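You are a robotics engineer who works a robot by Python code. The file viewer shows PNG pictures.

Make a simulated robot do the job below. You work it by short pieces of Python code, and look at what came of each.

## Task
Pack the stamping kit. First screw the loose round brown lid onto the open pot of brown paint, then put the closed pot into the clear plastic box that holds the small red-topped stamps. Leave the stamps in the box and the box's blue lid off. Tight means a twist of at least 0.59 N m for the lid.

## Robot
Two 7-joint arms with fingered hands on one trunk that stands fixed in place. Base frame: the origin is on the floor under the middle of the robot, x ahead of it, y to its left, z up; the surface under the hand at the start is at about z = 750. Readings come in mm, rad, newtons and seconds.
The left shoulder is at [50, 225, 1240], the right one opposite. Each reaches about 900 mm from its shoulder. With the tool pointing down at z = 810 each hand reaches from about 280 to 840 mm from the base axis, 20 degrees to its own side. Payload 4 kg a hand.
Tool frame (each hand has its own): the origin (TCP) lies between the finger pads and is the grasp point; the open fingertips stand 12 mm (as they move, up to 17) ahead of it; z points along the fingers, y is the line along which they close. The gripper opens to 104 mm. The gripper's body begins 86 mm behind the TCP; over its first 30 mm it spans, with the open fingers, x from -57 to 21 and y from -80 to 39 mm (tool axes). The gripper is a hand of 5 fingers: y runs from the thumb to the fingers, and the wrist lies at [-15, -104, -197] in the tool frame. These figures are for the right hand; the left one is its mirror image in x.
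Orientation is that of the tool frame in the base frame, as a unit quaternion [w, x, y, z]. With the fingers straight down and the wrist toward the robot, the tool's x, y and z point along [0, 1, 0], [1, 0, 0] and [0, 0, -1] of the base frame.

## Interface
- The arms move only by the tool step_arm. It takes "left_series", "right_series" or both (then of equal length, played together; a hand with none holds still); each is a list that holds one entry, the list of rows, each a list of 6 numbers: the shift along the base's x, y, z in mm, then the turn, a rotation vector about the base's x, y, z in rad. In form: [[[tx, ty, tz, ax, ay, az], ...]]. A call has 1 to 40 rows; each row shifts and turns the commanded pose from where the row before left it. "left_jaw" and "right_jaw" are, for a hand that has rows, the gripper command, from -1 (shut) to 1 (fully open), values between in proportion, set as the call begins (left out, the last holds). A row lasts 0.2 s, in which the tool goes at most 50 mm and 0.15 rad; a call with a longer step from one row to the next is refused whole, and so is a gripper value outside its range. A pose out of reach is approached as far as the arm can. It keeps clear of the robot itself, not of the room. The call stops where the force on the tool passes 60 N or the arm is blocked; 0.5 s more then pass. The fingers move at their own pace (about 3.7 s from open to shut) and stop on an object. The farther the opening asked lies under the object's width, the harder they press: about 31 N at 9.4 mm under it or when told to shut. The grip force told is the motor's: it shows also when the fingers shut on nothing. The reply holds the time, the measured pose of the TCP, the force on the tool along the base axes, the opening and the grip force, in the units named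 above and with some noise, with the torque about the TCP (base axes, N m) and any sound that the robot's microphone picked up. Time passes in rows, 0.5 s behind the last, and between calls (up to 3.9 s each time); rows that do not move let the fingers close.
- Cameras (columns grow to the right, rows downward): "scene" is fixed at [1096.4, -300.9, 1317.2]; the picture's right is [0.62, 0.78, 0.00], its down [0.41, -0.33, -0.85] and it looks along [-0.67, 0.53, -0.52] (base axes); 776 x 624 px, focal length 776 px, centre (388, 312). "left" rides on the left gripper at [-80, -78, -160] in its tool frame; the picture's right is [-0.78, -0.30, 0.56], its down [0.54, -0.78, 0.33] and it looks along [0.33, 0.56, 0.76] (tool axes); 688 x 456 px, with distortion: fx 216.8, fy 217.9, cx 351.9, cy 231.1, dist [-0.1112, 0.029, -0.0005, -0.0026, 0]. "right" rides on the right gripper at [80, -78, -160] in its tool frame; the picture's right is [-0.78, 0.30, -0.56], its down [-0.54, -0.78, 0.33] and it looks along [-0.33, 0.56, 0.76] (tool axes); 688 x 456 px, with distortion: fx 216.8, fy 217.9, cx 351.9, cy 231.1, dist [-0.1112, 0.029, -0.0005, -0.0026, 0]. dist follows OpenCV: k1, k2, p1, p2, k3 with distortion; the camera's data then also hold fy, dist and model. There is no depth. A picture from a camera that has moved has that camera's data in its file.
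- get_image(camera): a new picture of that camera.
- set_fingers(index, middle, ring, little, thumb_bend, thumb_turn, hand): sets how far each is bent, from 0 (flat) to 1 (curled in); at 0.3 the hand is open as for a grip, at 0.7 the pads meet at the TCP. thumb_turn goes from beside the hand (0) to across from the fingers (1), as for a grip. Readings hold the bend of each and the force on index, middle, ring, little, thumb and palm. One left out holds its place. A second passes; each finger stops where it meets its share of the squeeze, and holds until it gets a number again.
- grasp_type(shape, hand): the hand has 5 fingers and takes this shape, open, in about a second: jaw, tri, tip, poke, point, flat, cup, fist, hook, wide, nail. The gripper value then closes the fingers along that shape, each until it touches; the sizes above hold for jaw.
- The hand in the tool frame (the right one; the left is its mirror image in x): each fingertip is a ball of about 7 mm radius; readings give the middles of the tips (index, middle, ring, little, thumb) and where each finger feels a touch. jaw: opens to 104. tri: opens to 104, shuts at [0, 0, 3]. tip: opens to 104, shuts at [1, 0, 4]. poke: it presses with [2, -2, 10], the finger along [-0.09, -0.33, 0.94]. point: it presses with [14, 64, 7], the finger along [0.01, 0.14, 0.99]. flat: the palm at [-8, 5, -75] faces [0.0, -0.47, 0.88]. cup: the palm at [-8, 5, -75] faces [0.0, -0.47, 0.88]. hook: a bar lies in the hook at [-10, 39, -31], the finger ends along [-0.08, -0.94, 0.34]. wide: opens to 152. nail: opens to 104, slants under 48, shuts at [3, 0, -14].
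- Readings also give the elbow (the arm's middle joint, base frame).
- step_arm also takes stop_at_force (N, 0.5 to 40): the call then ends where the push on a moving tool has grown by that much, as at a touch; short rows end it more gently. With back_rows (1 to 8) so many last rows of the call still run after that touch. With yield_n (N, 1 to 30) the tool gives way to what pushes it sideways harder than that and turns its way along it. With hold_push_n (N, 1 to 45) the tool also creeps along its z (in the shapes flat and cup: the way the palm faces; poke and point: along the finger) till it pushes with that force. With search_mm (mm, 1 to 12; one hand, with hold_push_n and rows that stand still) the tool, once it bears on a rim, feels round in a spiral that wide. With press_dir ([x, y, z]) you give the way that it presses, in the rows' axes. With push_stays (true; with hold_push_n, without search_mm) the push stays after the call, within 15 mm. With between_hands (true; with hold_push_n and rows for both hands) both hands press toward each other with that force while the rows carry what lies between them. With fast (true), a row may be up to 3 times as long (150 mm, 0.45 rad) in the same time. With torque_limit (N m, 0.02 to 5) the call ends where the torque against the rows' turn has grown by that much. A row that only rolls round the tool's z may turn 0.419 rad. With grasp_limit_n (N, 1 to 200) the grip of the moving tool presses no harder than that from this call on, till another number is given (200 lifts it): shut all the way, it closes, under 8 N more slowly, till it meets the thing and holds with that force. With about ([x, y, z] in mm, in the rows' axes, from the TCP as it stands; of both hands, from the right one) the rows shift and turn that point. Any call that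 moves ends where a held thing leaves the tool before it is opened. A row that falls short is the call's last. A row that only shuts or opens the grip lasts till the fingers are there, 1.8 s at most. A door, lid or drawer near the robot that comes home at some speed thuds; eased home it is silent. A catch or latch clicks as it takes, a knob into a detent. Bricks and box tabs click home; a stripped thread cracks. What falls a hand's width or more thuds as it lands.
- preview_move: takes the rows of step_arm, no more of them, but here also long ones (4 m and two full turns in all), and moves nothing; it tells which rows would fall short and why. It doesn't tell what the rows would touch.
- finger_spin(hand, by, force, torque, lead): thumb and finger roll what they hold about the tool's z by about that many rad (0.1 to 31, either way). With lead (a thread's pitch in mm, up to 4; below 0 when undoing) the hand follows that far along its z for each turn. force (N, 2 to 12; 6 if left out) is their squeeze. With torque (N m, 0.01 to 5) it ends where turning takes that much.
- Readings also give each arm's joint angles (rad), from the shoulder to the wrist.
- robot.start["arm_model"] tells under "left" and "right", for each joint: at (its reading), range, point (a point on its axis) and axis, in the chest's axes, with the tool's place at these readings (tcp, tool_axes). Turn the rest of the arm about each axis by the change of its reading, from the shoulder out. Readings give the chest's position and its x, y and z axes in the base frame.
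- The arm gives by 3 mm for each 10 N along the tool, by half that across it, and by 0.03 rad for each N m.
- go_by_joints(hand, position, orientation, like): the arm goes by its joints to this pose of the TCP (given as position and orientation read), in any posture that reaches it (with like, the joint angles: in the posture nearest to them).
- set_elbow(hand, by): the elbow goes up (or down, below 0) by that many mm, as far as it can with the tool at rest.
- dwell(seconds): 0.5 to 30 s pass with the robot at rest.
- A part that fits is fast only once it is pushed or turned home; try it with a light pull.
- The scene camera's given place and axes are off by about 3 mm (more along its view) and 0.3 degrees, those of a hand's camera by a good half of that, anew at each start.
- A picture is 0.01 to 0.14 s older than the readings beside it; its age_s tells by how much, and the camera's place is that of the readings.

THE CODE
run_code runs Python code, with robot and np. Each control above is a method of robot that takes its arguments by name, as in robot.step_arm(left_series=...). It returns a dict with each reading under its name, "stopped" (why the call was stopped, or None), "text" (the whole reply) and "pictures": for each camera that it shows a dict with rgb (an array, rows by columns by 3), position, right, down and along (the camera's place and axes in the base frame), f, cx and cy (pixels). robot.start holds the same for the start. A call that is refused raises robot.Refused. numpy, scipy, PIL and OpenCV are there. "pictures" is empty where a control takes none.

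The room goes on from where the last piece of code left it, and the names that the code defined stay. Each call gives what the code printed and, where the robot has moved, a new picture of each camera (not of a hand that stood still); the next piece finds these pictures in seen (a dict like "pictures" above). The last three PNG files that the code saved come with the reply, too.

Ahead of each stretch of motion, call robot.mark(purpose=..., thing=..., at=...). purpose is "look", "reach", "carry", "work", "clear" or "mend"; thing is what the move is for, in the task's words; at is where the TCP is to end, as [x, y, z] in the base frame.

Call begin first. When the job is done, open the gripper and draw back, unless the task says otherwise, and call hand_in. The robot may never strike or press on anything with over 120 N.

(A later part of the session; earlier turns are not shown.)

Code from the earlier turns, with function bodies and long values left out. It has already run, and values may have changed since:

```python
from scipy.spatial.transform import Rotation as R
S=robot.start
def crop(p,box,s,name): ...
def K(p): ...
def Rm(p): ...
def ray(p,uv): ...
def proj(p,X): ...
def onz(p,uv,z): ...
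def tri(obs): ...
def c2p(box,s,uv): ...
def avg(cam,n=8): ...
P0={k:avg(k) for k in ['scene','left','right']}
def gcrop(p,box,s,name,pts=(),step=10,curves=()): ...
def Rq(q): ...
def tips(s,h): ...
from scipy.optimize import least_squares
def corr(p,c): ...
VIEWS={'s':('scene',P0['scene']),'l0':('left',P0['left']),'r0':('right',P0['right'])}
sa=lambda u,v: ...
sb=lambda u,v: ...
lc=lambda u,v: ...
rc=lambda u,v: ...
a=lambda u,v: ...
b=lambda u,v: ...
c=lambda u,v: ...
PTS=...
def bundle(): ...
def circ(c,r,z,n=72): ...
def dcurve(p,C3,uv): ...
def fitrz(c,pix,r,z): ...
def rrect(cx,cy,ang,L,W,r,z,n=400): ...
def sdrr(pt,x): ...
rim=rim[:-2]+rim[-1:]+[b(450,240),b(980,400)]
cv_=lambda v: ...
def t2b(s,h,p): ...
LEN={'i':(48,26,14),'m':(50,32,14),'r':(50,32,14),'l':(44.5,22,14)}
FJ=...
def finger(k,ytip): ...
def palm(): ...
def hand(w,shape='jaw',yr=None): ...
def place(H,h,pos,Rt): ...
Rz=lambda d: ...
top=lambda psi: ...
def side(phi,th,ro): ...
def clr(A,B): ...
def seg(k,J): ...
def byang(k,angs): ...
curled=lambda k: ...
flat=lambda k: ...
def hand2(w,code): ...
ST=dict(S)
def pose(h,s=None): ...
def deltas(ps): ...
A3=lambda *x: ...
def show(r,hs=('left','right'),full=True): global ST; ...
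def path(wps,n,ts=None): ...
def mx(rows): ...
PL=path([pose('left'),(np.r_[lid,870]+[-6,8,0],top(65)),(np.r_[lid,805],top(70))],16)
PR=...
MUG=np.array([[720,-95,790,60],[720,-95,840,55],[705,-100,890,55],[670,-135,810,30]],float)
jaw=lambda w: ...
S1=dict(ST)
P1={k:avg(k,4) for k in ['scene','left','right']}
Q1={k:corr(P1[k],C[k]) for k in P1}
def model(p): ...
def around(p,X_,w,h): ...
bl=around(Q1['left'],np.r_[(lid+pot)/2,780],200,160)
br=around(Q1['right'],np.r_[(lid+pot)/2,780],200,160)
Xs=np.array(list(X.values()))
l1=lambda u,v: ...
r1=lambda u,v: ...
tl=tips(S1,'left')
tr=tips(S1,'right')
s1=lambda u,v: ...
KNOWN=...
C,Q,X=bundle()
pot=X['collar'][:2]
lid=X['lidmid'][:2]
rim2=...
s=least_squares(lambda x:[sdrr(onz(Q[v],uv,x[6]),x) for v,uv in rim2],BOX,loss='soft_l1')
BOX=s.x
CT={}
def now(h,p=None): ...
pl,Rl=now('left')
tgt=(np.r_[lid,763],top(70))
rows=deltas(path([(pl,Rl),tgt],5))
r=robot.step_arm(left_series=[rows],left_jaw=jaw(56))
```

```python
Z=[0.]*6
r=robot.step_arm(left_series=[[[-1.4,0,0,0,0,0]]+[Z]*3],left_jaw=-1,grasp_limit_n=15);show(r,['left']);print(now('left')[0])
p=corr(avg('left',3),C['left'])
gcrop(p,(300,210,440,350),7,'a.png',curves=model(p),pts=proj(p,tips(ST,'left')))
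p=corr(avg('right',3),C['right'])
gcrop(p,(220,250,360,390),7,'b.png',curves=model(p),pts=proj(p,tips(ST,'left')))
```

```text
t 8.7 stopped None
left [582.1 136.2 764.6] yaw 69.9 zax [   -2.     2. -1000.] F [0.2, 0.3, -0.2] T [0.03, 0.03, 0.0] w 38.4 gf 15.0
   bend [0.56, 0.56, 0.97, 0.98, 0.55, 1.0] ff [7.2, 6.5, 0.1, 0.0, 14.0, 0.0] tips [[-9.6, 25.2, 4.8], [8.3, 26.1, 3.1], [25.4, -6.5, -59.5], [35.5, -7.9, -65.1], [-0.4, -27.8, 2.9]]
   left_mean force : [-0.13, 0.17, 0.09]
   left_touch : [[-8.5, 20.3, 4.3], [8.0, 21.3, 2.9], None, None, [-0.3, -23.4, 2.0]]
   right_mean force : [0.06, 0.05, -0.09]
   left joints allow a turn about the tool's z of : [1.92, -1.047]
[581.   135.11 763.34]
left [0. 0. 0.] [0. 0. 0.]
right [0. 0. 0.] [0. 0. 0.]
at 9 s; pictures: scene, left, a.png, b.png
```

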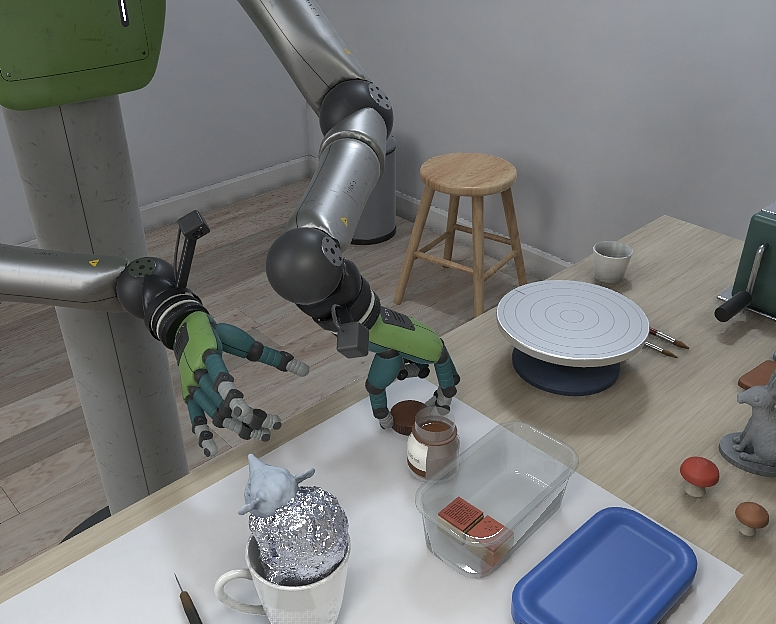

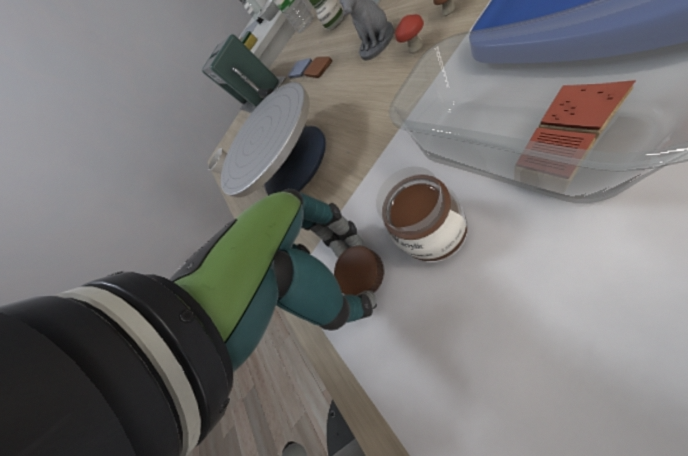

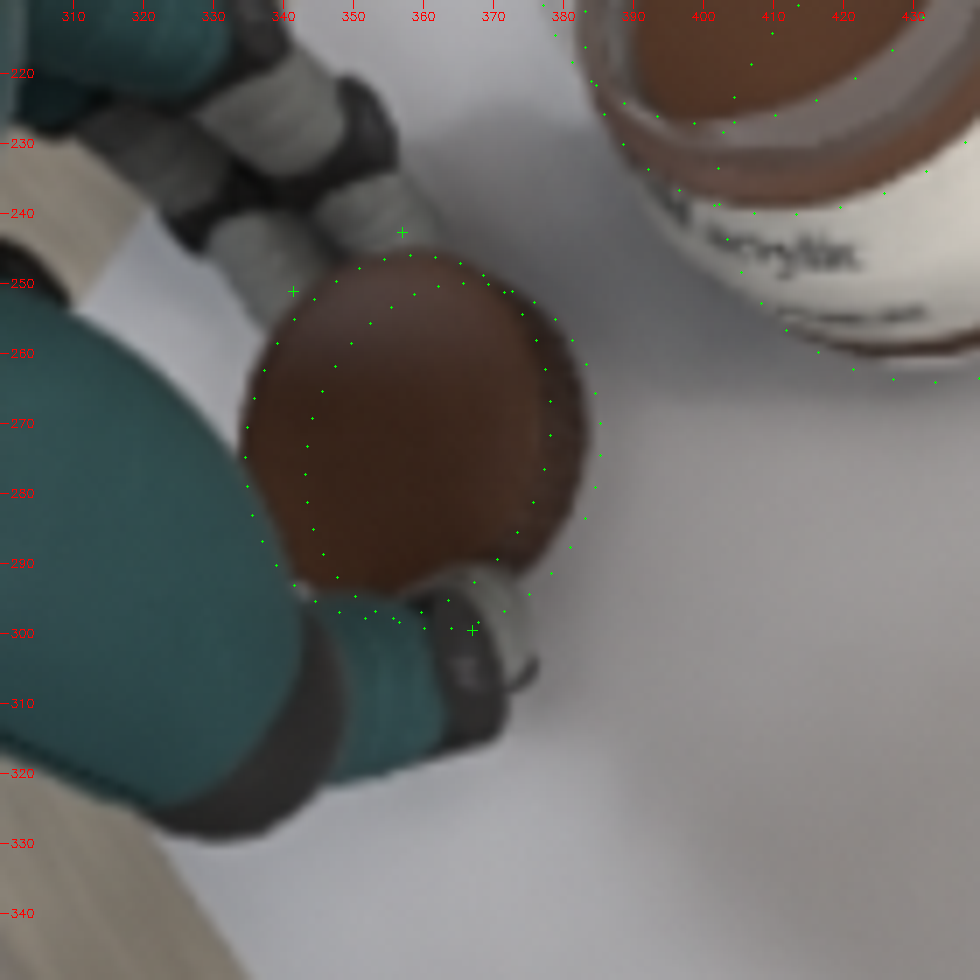

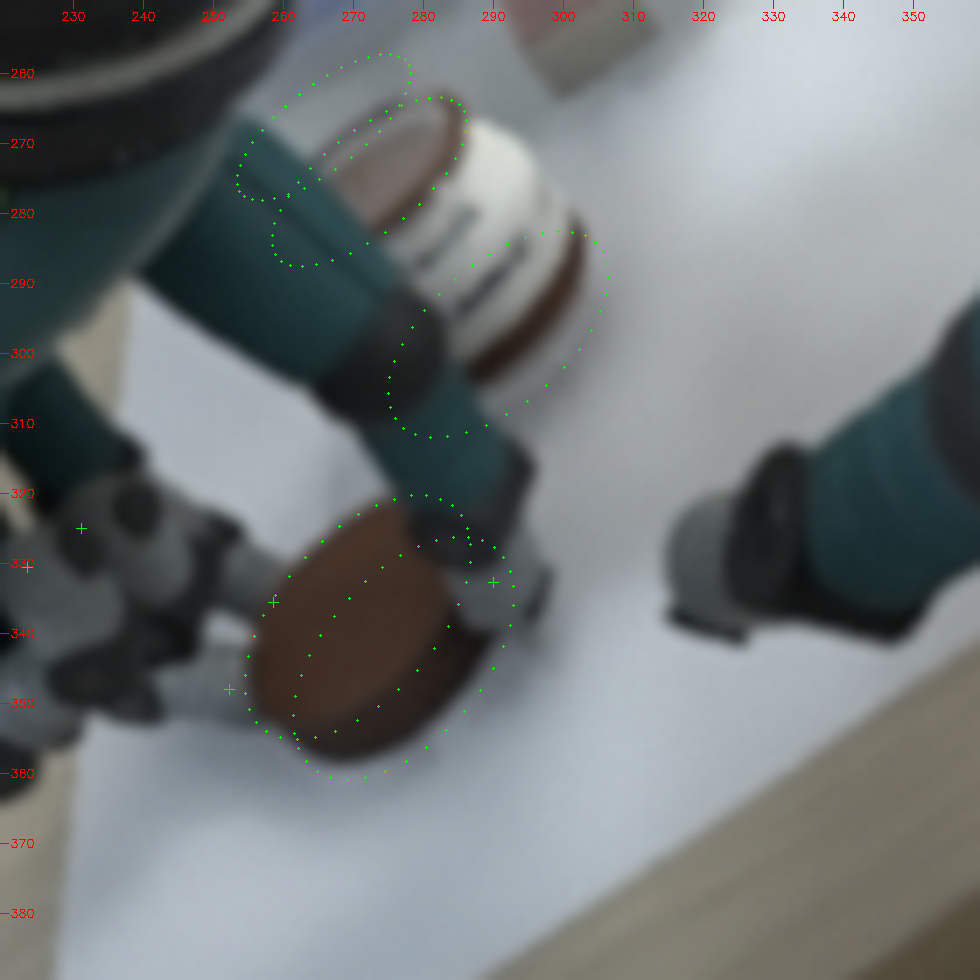

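```python
FT={'i':(12.1,97.1,-23.5),'l':(-54.4,77.1,-37.1)}
def flat(k):
    b=np.array(FJ[k][0],float);e=np.array(FT[k]);f=np.r_[0,np.cumsum(LEN[k])]/sum(LEN[k]);return seg(k,[b+(e-b)*t for t in f])
BOXP=np.vstack([np.c_[rrect(BOX[0],BOX[1],BOX[2],BOX[3]-d,BOX[4]-d,BOX[5]-d/2,z)[::2],np.zeros(150)] for d,z in [(0,808.5),(0,805),(10,808.5),(10,800),(12,785),(14,770),(16,755)]])
for phi in [38,39,40,41,42]:
  for th,ro in [(23,14),(26,14)]:
    Rt=side(phi,th,ro);u=Rz(phi).apply([1,0,0]);g=np.r_[pot,779]+1.5*u
    r=robot.preview_move(right_series=[deltas([now('right'),(g-60*u+[0,0,8],Rt),(g,Rt)])],left_series=[deltas([now('left'),(np.r_[lid,860],top(70)),(np.r_[pot,845],top(70))])])
    A=place(hand2(55,'fggf')[0],'right',g,Rt);A2=place(hand2(89,'fggf')[0],'right',g,Rt)
    print(phi,th,ro,'low %.1f box %.1f %.1f'%((A[:,2]-A[:,3]).min(),clr(A,BOXP)[0],clr(A2,BOXP)[0]),r['text'][:100].split('\n')[0])
    print([(ps,round(min(clr(A,place(hand2(w,'ggcc')[0],'left',np.r_[pot,815],top(ps)))[0] for w in (40,54)))) for ps in range(-105,91,15)])
```

```text
38 23 14 low 754.3 box 7.9 7.9 every row is in reach
[(-105, 1), (-90, 5), (-75, 11), (-60, 13), (-45, 15), (-30, 12), (-15, 8), (0, 7), (15, 9), (30, 13), (45, 18), (60, 15), (75, 14), (90, 15)]
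38 26 14 low 754.6 box 7.1 7.1 every row is in reach
[(-105, -2), (-90, 3), (-75, 9), (-60, 12), (-45, 14), (-30, 10), (-15, 6), (0, 5), (15, 7), (30, 11), (45, 16), (60, 13), (75, 12), (90, 13)]
39 23 14 low 754.3 box 7.0 7.0 every row is in reach
[(-105, 1), (-90, 5), (-75, 11), (-60, 13), (-45, 15), (-30, 12), (-15, 9), (0, 7), (15, 8), (30, 12), (45, 18), (60, 15), (75, 14), (90, 15)]
39 26 14 low 754.6 box 6.5 6.5 every row is in reach
[(-105, -2), (-90, 2), (-75, 9), (-60, 12), (-45, 14), (-30, 11), (-15, 7), (0, 5), (15, 7), (30, 11), (45, 16), (60, 13), (75, 12), (90, 13)]
40 23 14 low 754.3 box 6.3 6.3 every row is in reach
[(-105, 1), (-90, 4), (-75, 10), (-60, 13), (-45, 14), (-30, 13), (-15, 9), (0, 7), (15, 8), (30, 12), (45, 19), (60, 15), (75, 14), (90, 15)]
40 26 14 low 754.6 box 6.0 6.0 every row is in reach
[(-105, -2), (-90, 2), (-75, 8), (-60, 12), (-45, 14), (-30, 11), (-15, 7), (0, 5), (15, 6), (30, 10), (45, 16), (60, 13), (75, 12), (90, 13)]
41 23 14 low 754.3 box 5.8 5.8 every row is in reach
[(-105, 0), (-90, 4), (-75, 10), (-60, 13), (-45, 14), (-30, 13), (-15, 9), (0, 7), (15, 8), (30, 12), (45, 18), (60, 15), (75, 14), (90, 15)]
41 26 14 low 754.6 box 5.7 5.7 every row is in reach
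[(-105, -3), (-90, 1), (-75, 8), (-60, 12), (-45, 14), (-30, 11), (-15, 7), (0, 5), (15, 6), (30, 10), (45, 16), (60, 13), (75, 12), (90, 13)]
42 23 14 low 754.3 box 5.5 5.5 every row is in reach
[(-105, 0), (-90, 3), (-75, 9), (-60, 13), (-45, 14), (-30, 13), (-15, 9), (0, 7), (15, 8), (30, 11), (45, 18), (60, 15), (75, 14), (90, 15)]
42 26 14 low 754.6 box 5.5 5.5 every row is in reach
[(-105, -3), (-90, 1), (-75, 7), (-60, 12), (-45, 13), (-30, 12), (-15, 7), (0, 5), (15, 6), (30, 10), (45, 16), (60, 13), (75, 12), (90, 13)]
at 9 s; pictures: scene
```

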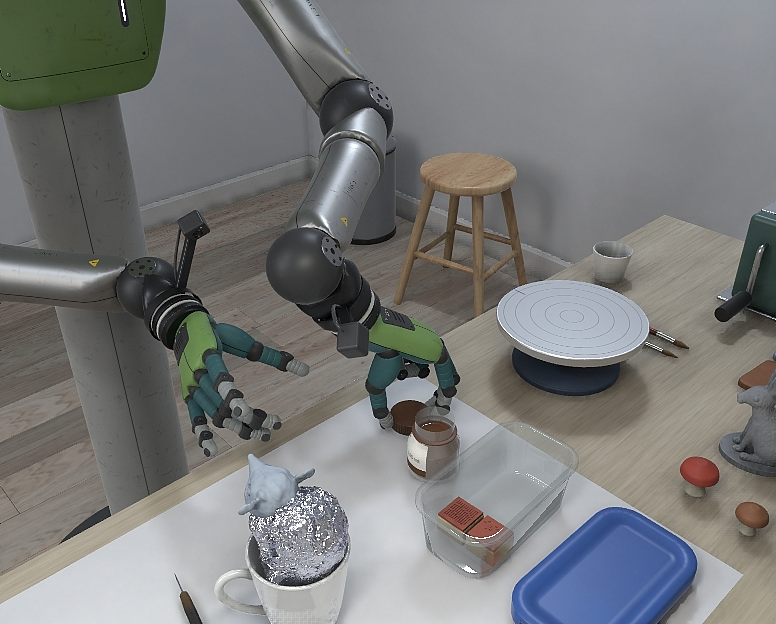

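```python
PHI=38.5;RH=side(PHI,22.5,14);U=Rz(PHI).apply([1,0,0]);GH=np.r_[pot,779]+1.5*U
L0=now('left');R0=now('right')
PL=path([L0,(np.r_[lid+[4,-1.5],822],top(71)),(np.r_[(lid+pot)/2,852],top(73)),(np.r_[pot,845],top(75))],10);PL+=[PL[-1]]*3
PR=path([R0,(GH-55*U+[0,0,7],RH),(GH,RH)],10);PR=[PR[0]]*3+PR
HL=hand2(40,'ggcc')[0];HR=hand2(90,'fggf')[0]
cl=[round(clr(place(HL,'left',*l),place(HR,'right',*r))[0]) for l,r in zip(PL,PR)];print(cl,[round(clr(place(HR,'right',*r),MUG)[0]) for r in PR])
t=robot.preview_move(left_series=[deltas(PL)],right_series=[deltas(PR)])['text'];print(t)
if min(cl)>15 and t.startswith('every'):
    robot.mark(purpose='carry',thing='round brown lid, over the pot that the other hand goes to hold',at=[float(pot[0]),float(pot[1]),845.])
    r=robot.step_arm(left_series=[deltas(PL)],right_series=[deltas(PR)]);show(r);print(now('left')[0],now('right')[0],GH,(now('right')[1]*RH.inv()).as_rotvec())
    def potm(p,c=None): 
        c=pot if c is None else c
        return [proj(p,circ(c,rr_,z,36)) for rr_,z in ((19.8,815.2),(22.7,799.4),(27.5,752))]
    def look(w=150,s=7,n=3,extra=lambda p:[]):
        global QQ
        QQ={k:corr(avg(k,n),C[k]) for k in ['scene','left','right']}
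        for k,f in zip(QQ,'abc'):
            bx=around(QQ[k],np.r_[pot,805],w,w);QQ[k]['box']=bx
            gcrop(QQ[k],bx,s,f+'.png',curves=potm(QQ[k])+extra(QQ[k]))
    look()
```

```text
[70, 73, 77, 80, 78, 73, 75, 80, 73, 62, 53, 38, 28, 25] [67, 67, 67, 67, 65, 61, 57, 54, 50, 50, 51, 51, 53, 54]
every row is in reach
left fingertips at the last pose, as now bent (base frame): [[666.0, 132.0, 841.0], [649.0, 137.0, 842.0], [625.0, 110.0, 904.0], [614.0, 112.0, 910.0], [644.0, 83.0, 842.0]]
right fingertips at the last pose, as now bent (base frame): [[701.0, 35.0, 821.0], [687.0, 73.0, 780.0], [683.0, 63.0, 767.0], [669.0, 14.0, 762.0], [618.0, 150.0, 768.0]]
t 11.8 stopped None
left [649.6 109.  844.7] yaw 74.7 zax [   -1.    -4. -1000.] F [0.3, -0.2, 0.2] T [0.03, 0.02, 0.01] w 37.0 gf 15.5
   bend [0.56, 0.56, 1.0, 1.0, 0.55, 1.0] ff [7.9, 7.2, 0.0, 0.0, 14.6, 0.0] tips [[-7.7, 25.3, 4.3], [8.8, 24.7, 4.4], [25.4, -5.2, -65.0], [36.6, -6.1, -69.4], [-0.4, -27.8, 2.9]]
right [650.4 111.2 779.5] yaw -46.1 zax [ 724.  575. -382.] F [0.0, 0.1, -0.3] T [-0.03, -0.03, 0.01] w 136.3 gf 0.0
   bend [0.0, 0.36, 0.36, 0.0, 0.33, 0.98] ff [0.1, 0.0, 0.0, 0.1, 0.0, 0.0] tips [[12.1, 97.1, -23.5], [-10.2, 51.2, 3.5], [-26.8, 51.5, -0.6], [-54.7, 76.5, -37.8], [1.0, -52.5, 2.8]]
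   left_touch : [[-6.0, 20.2, 4.1], [8.1, 20.8, 2.3], None, None, [1.7, -22.9, 2.2]]
   left joints allow a turn about the tool's z of : [3.142, -0.524]
   right joints allow a turn about the tool's z of : [0.0, 0.0]
[649.29 108.06 843.83] [651.9  109.84 779.13] [651.96 109.98 779.  ] [-0. -0.  0.]
scene [0. 0. 0.] [0. 0. 0.]
left [0. 0. 0.] [0. 0. 0.]
right [0. 0. 0.] [0. 0. 0.]
at 12 s; pictures: scene, right, left, a.png, b.png, c.png
```

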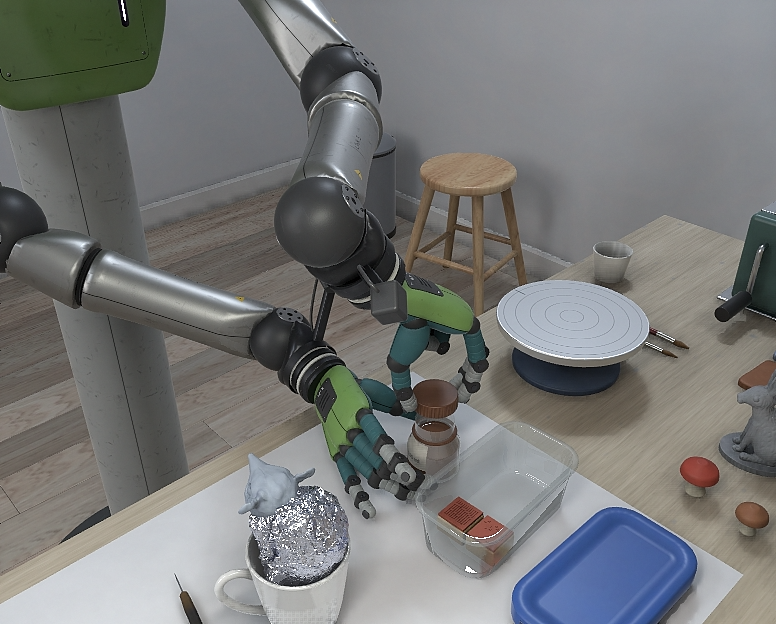

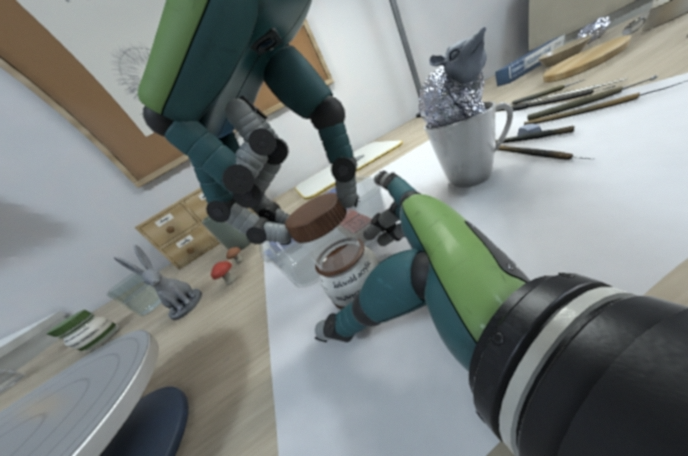

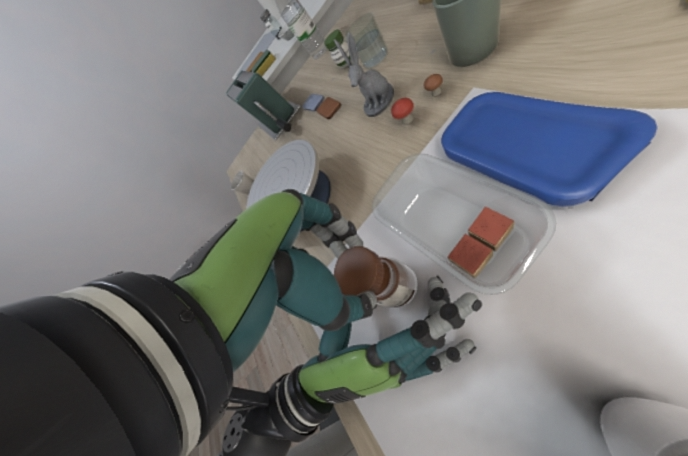

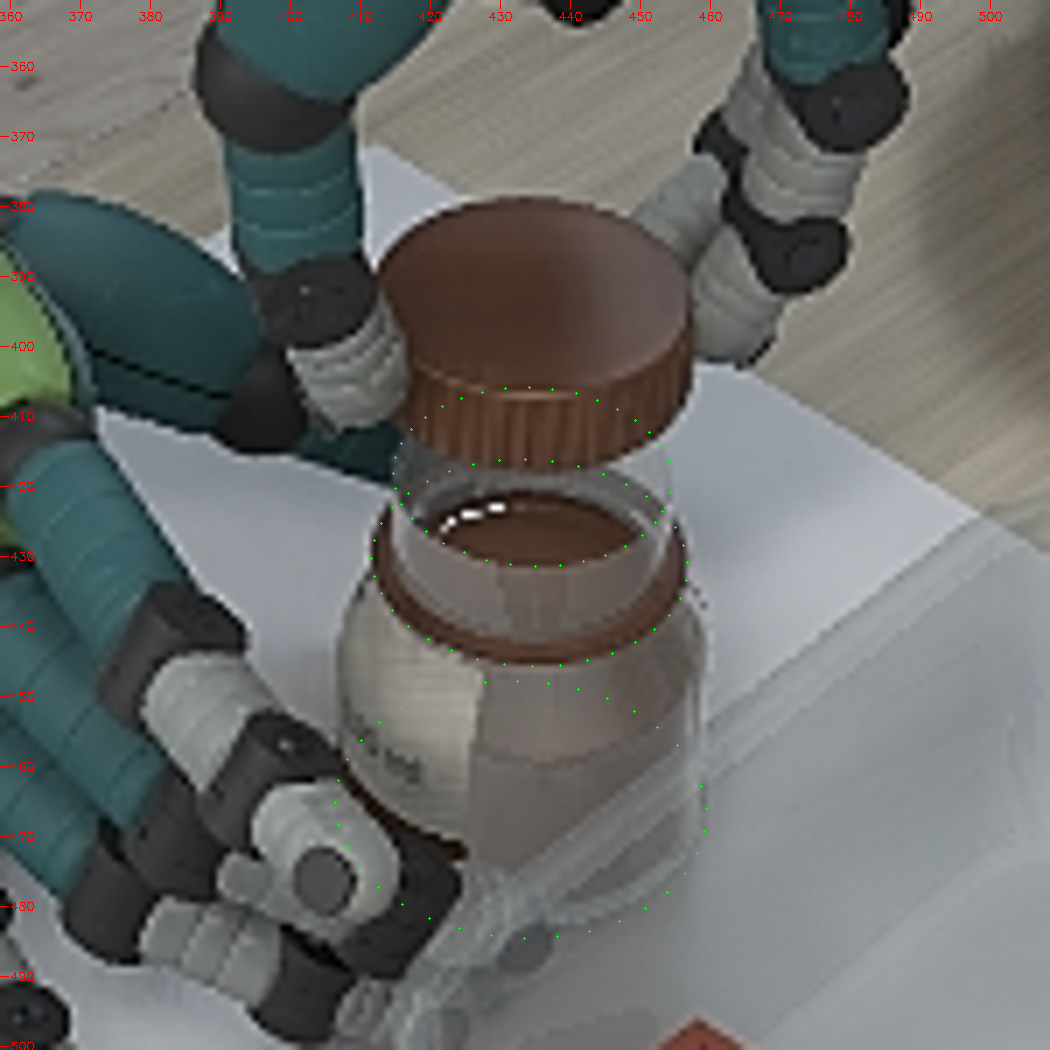

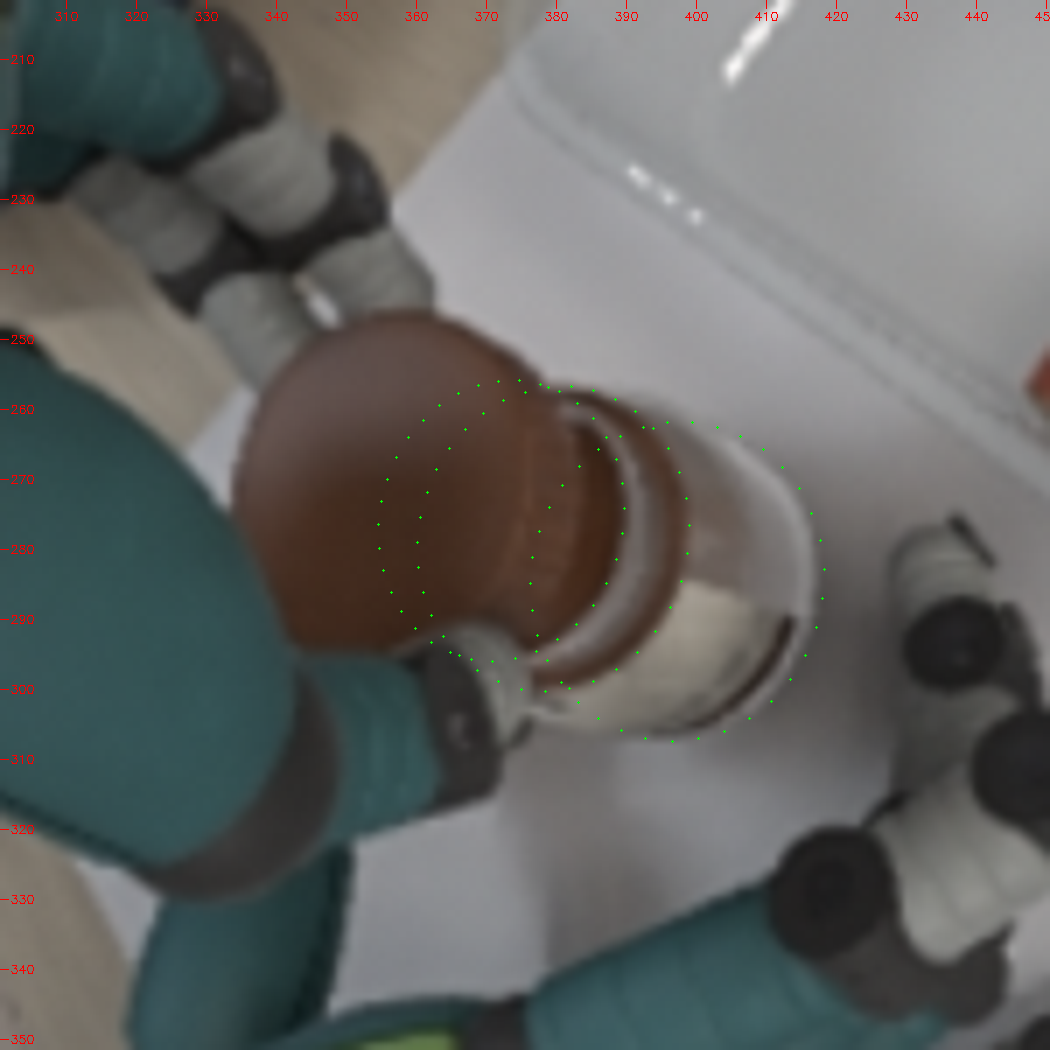

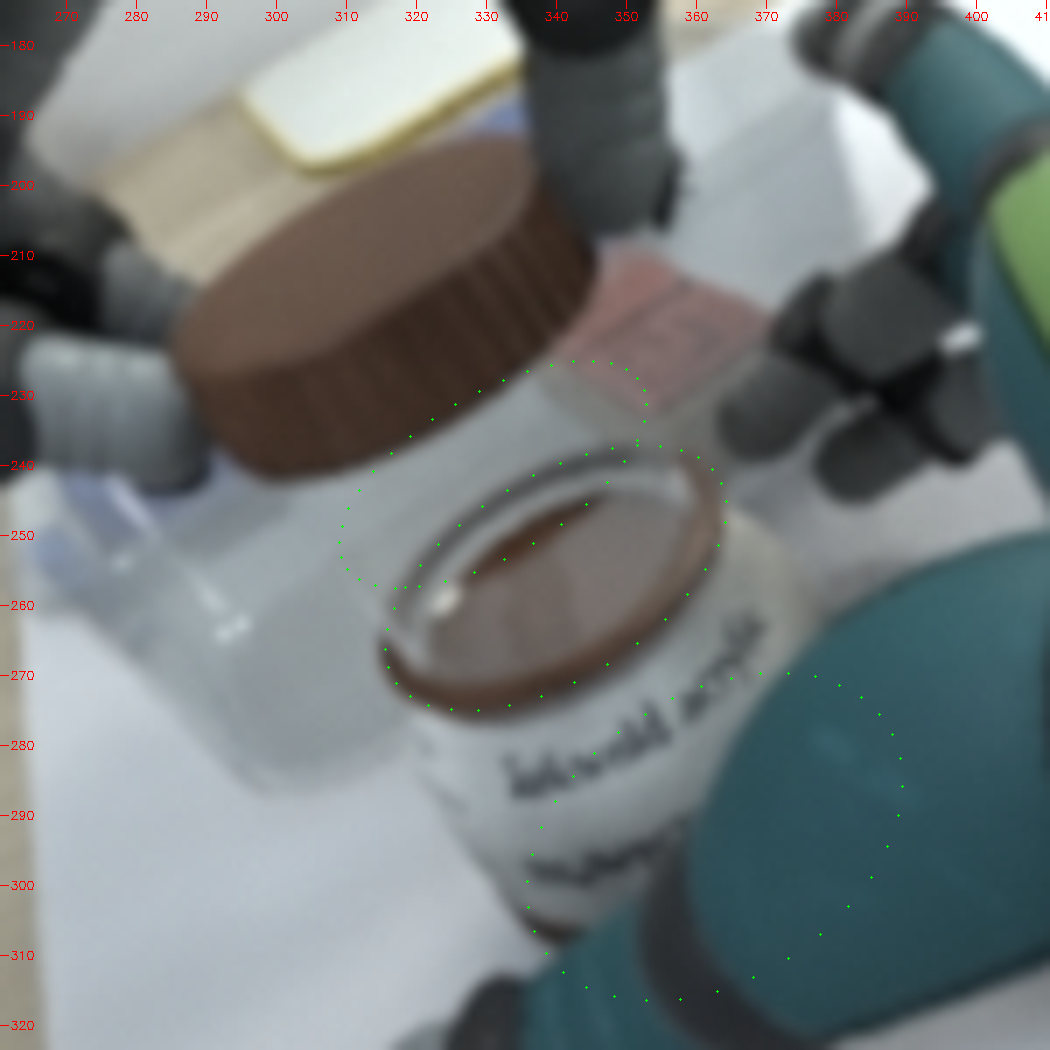

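```python
robot.mark(purpose='reach',thing='pot of brown paint',at=[float(x) for x in GH])
r=robot.set_fingers(middle=.7,ring=.7,thumb_bend=.7,hand='right');show(r)
look()
```

```text
t 13.0 stopped None
left [649.5 109.1 844.8] yaw 74.7 zax [   -1.    -4. -1000.] F [0.1, 0.2, 0.6] T [0.01, 0.0, -0.01] w 36.9 gf 15.2
   bend [0.57, 0.56, 1.0, 1.0, 0.55, 1.0] ff [7.7, 7.3, 0.1, 0.1, 14.7, 0.0] tips [[-7.7, 25.3, 4.3], [8.8, 24.7, 4.4], [25.1, -4.0, -65.3], [36.6, -6.1, -69.4], [0.6, -27.4, 2.6]]
right [651.9 110.6 781. ] yaw -46.1 zax [ 725.  573. -381.] F [-0.3, -1.2, 3.3] T [-0.01, -0.02, -0.02] w 115.2 gf 9.9
   bend [0.0, 0.51, 0.56, 0.0, 0.35, 0.97] ff [0.0, 5.5, 4.7, 0.1, 10.6, 0.1] tips [[12.1, 97.1, -23.5], [-11.7, 29.0, 9.1], [-31.2, 24.0, 4.9], [-54.7, 76.5, -37.8], [5.5, -29.9, 7.4]]
   left_mean force : [-0.17, -0.02, -0.01]
   left_touch : [[-7.5, 19.6, 3.3], [7.2, 21.2, 3.2], None, None, [1.4, -23.2, 2.0]]
   right_mean force : [-0.01, -0.21, 0.8]
   right_touch : [None, [-11.1, 23.7, 8.3], [-29.3, 20.1, 4.9], None, [4.1, -25.8, 4.0]]
scene [0. 0. 0.] [0. 0. 0.]
left [0. 0. 0.] [0. 0. 0.]
right [0. 0. 0.] [0. 0. 0.]
at 13 s; pictures: scene, right, a.png, b.png, c.png
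```

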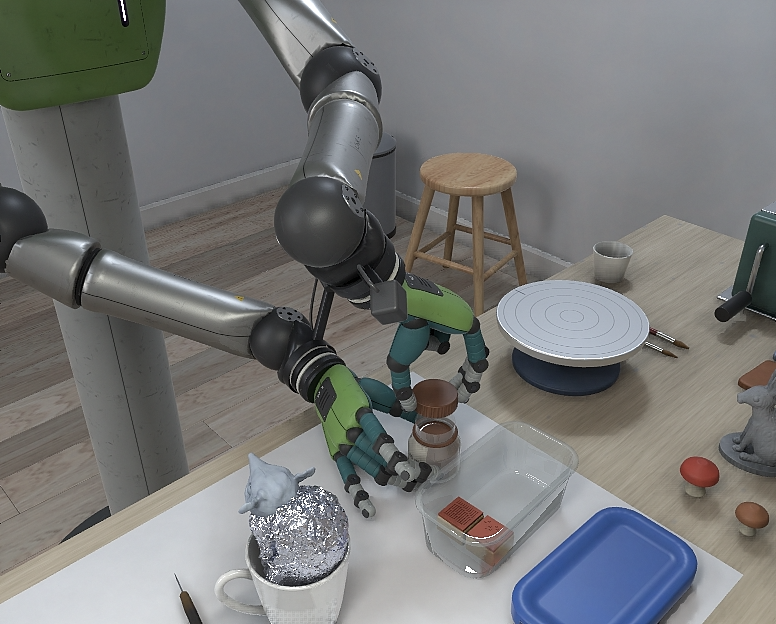

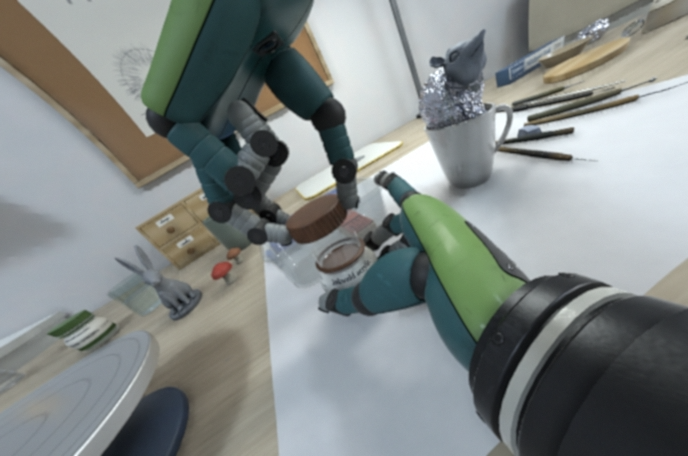

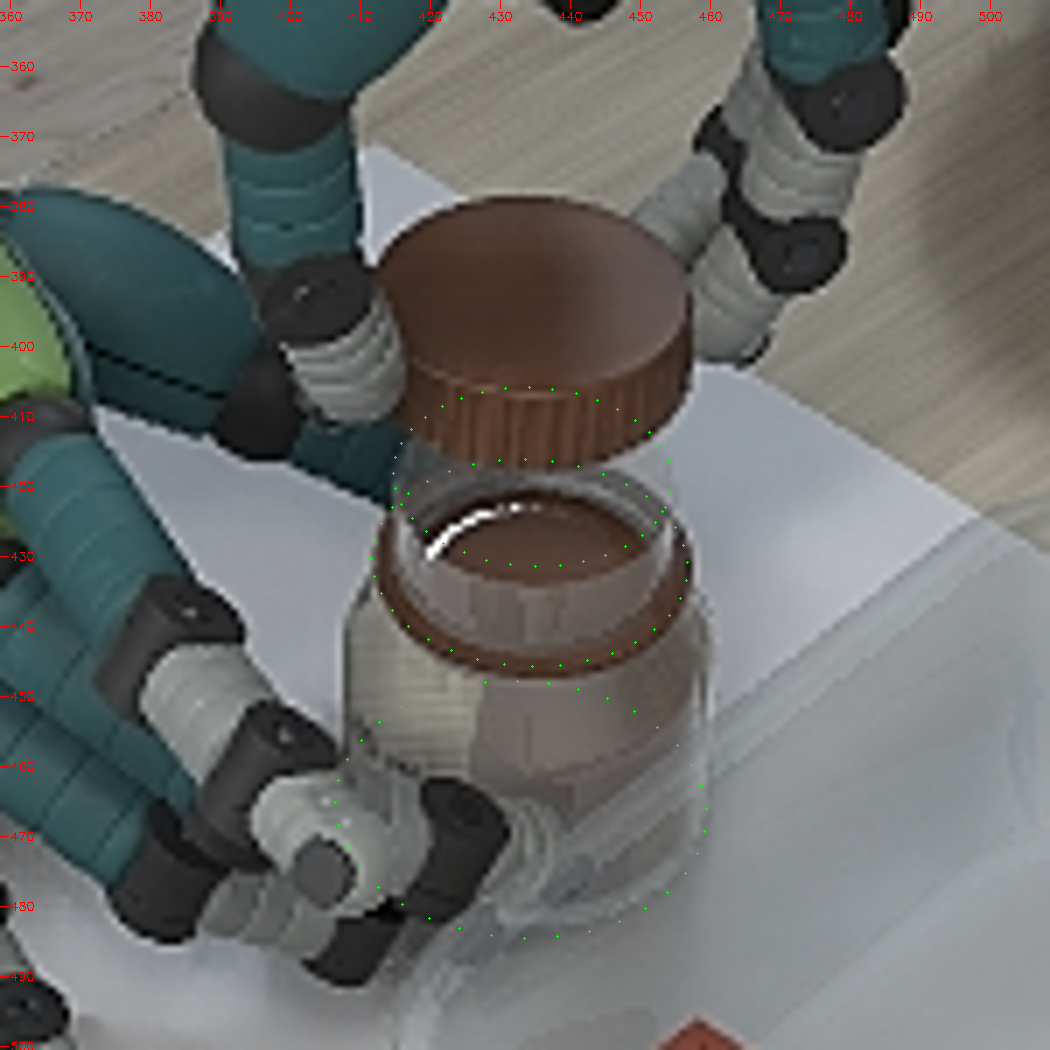

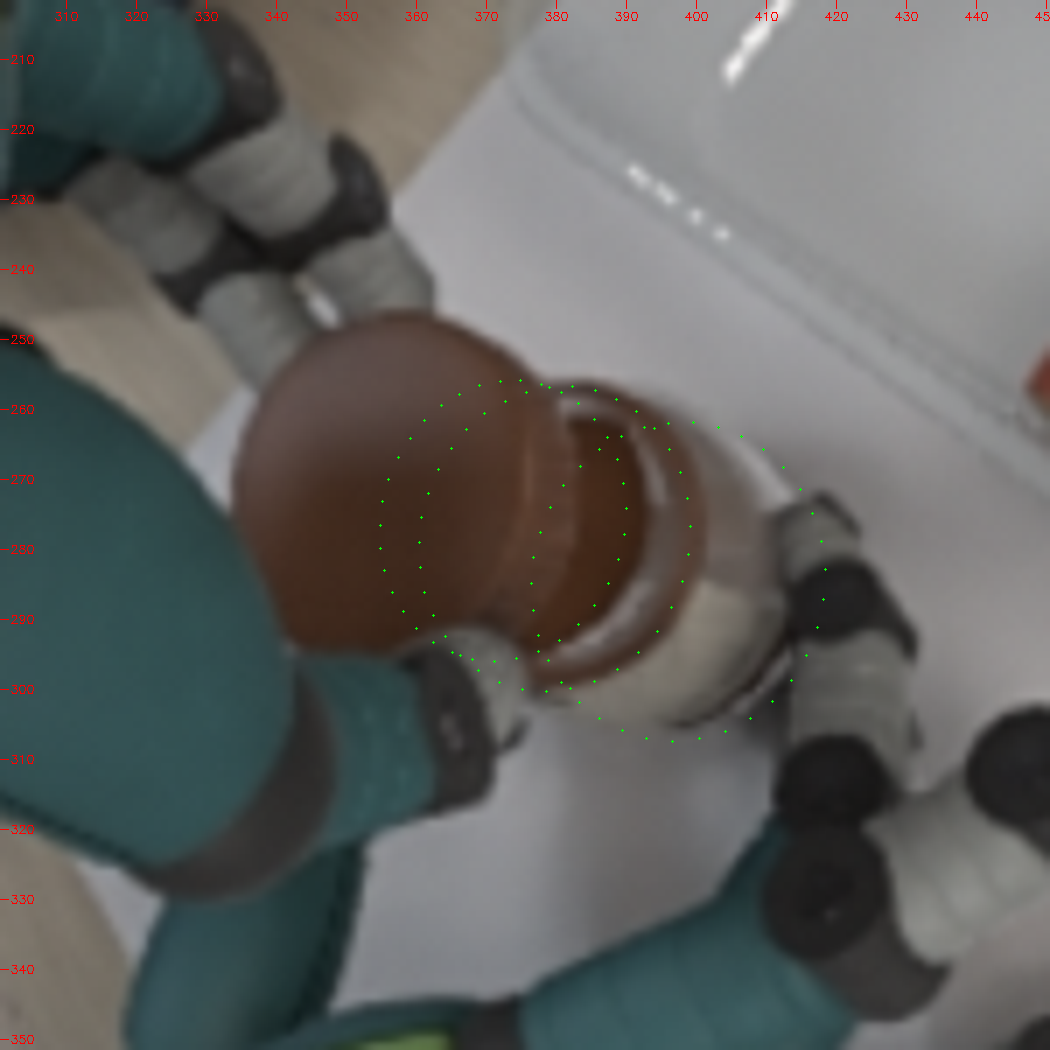

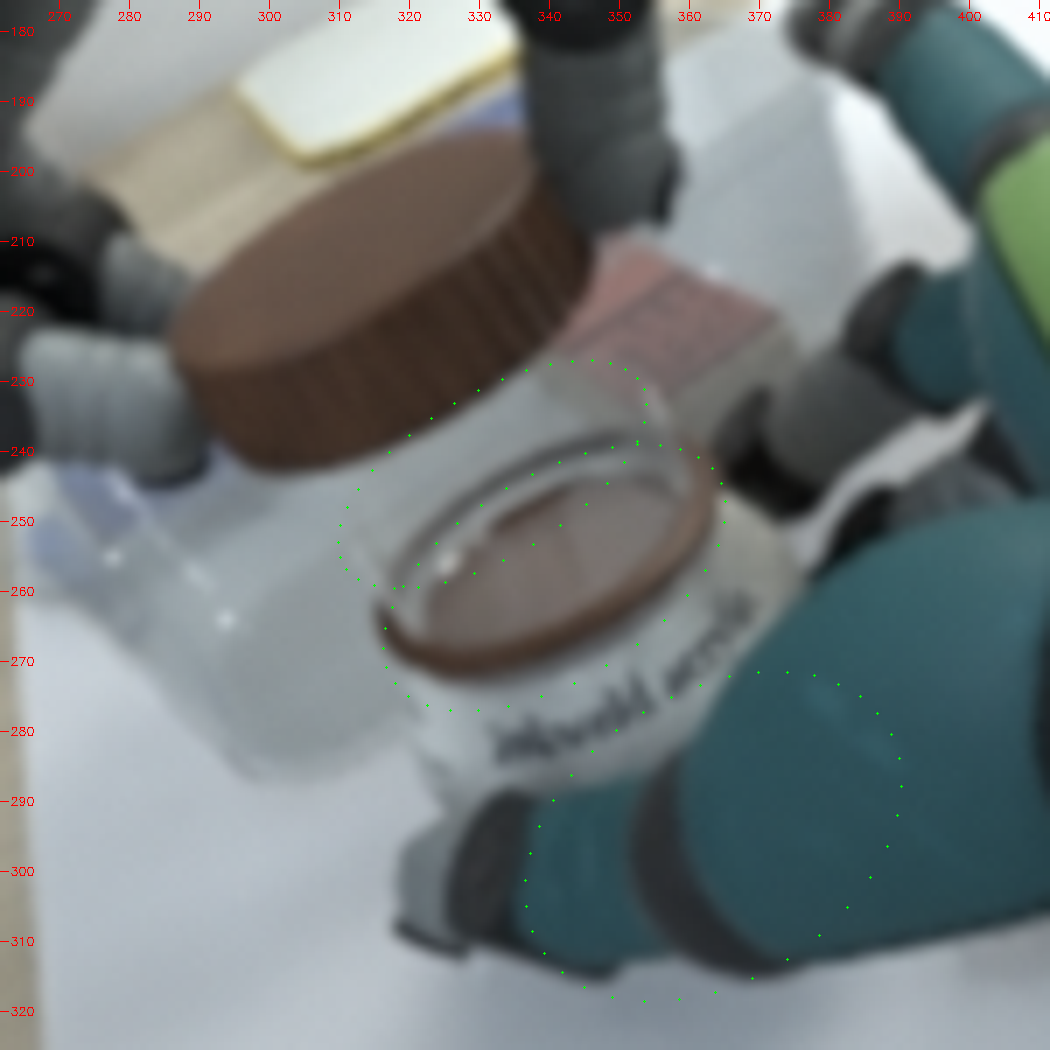

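```python
r=robot.dwell(seconds=.5);show(r);print(now('right')[0],(now('right')[1]*RH.inv()).as_rotvec()*1000)
def enh(p,box,s,name,curves=(),lo=None,hi=None):
    q=dict(p);c_=p['rgb'][box[1]:box[3],box[0]:box[2]].astype(float)
    lo=np.percentile(c_,2) if lo is None else lo;hi=np.percentile(c_,99) if hi is None else hi
    q['rgb']=np.clip((p['rgb'].astype(float)-lo)/(hi-lo)*255,0,255).astype(np.uint8);gcrop(q,box,s,name,curves=curves)
QQ={k:corr(avg(k,8),C[k]) for k in ['scene','left','right']}
BX={'scene':(390,370,480,495),'left':(325,235,435,325),'right':(275,185,390,305)}
for k,f in zip(QQ,'abc'): enh(QQ[k],BX[k],10,f+'.png')
```

```text
t 13.5 stopped None
left [649.4 109.1 844.8] yaw 74.7 zax [   -1.    -4. -1000.] F [0.4, 0.8, -0.7] T [-0.01, -0.02, -0.02] w 36.9 gf 15.2
   bend [0.57, 0.56, 1.0, 1.0, 0.55, 1.0] ff [7.6, 7.3, 0.1, 0.0, 14.6, 0.0] tips [[-7.7, 25.3, 4.3], [8.8, 24.7, 4.4], [25.1, -4.0, -65.3], [36.6, -6.1, -69.4], [0.6, -27.4, 2.6]]
right [651.7 110.7 781.1] yaw -46.1 zax [ 725.  573. -381.] F [0.2, -1.1, 2.1] T [-0.09, -0.01, -0.01] w 114.1 gf 10.3
   bend [0.0, 0.5, 0.55, 0.0, 0.35, 0.97] ff [0.0, 5.1, 4.9, 0.1, 10.6, 0.1] tips [[12.1, 97.1, -23.5], [-13.0, 28.8, 9.0], [-31.2, 24.0, 4.9], [-54.7, 76.5, -37.8], [6.4, -29.3, 6.2]]
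   left_mean force : [-0.06, -0.05, -0.25]
   left_touch : [[-7.2, 20.6, 3.3], [7.9, 21.0, 3.0], None, None, [0.7, -23.0, 2.2]]
   right_mean force : [-0.21, -0.12, 3.11]
   right_touch : [None, [-11.9, 25.1, 7.8], [-29.5, 20.4, 4.7], None, [2.8, -24.6, 3.9]]
[653.   109.66 780.56] [-2.74 -6.16  1.41]
scene [0. 0. 0.] [0. 0. 0.]
left [0. 0. 0.] [0. 0. 0.]
right [0. 0. 0.] [0. 0. 0.]
at 13 s; pictures: scene, a.png, b.png, c.png
```

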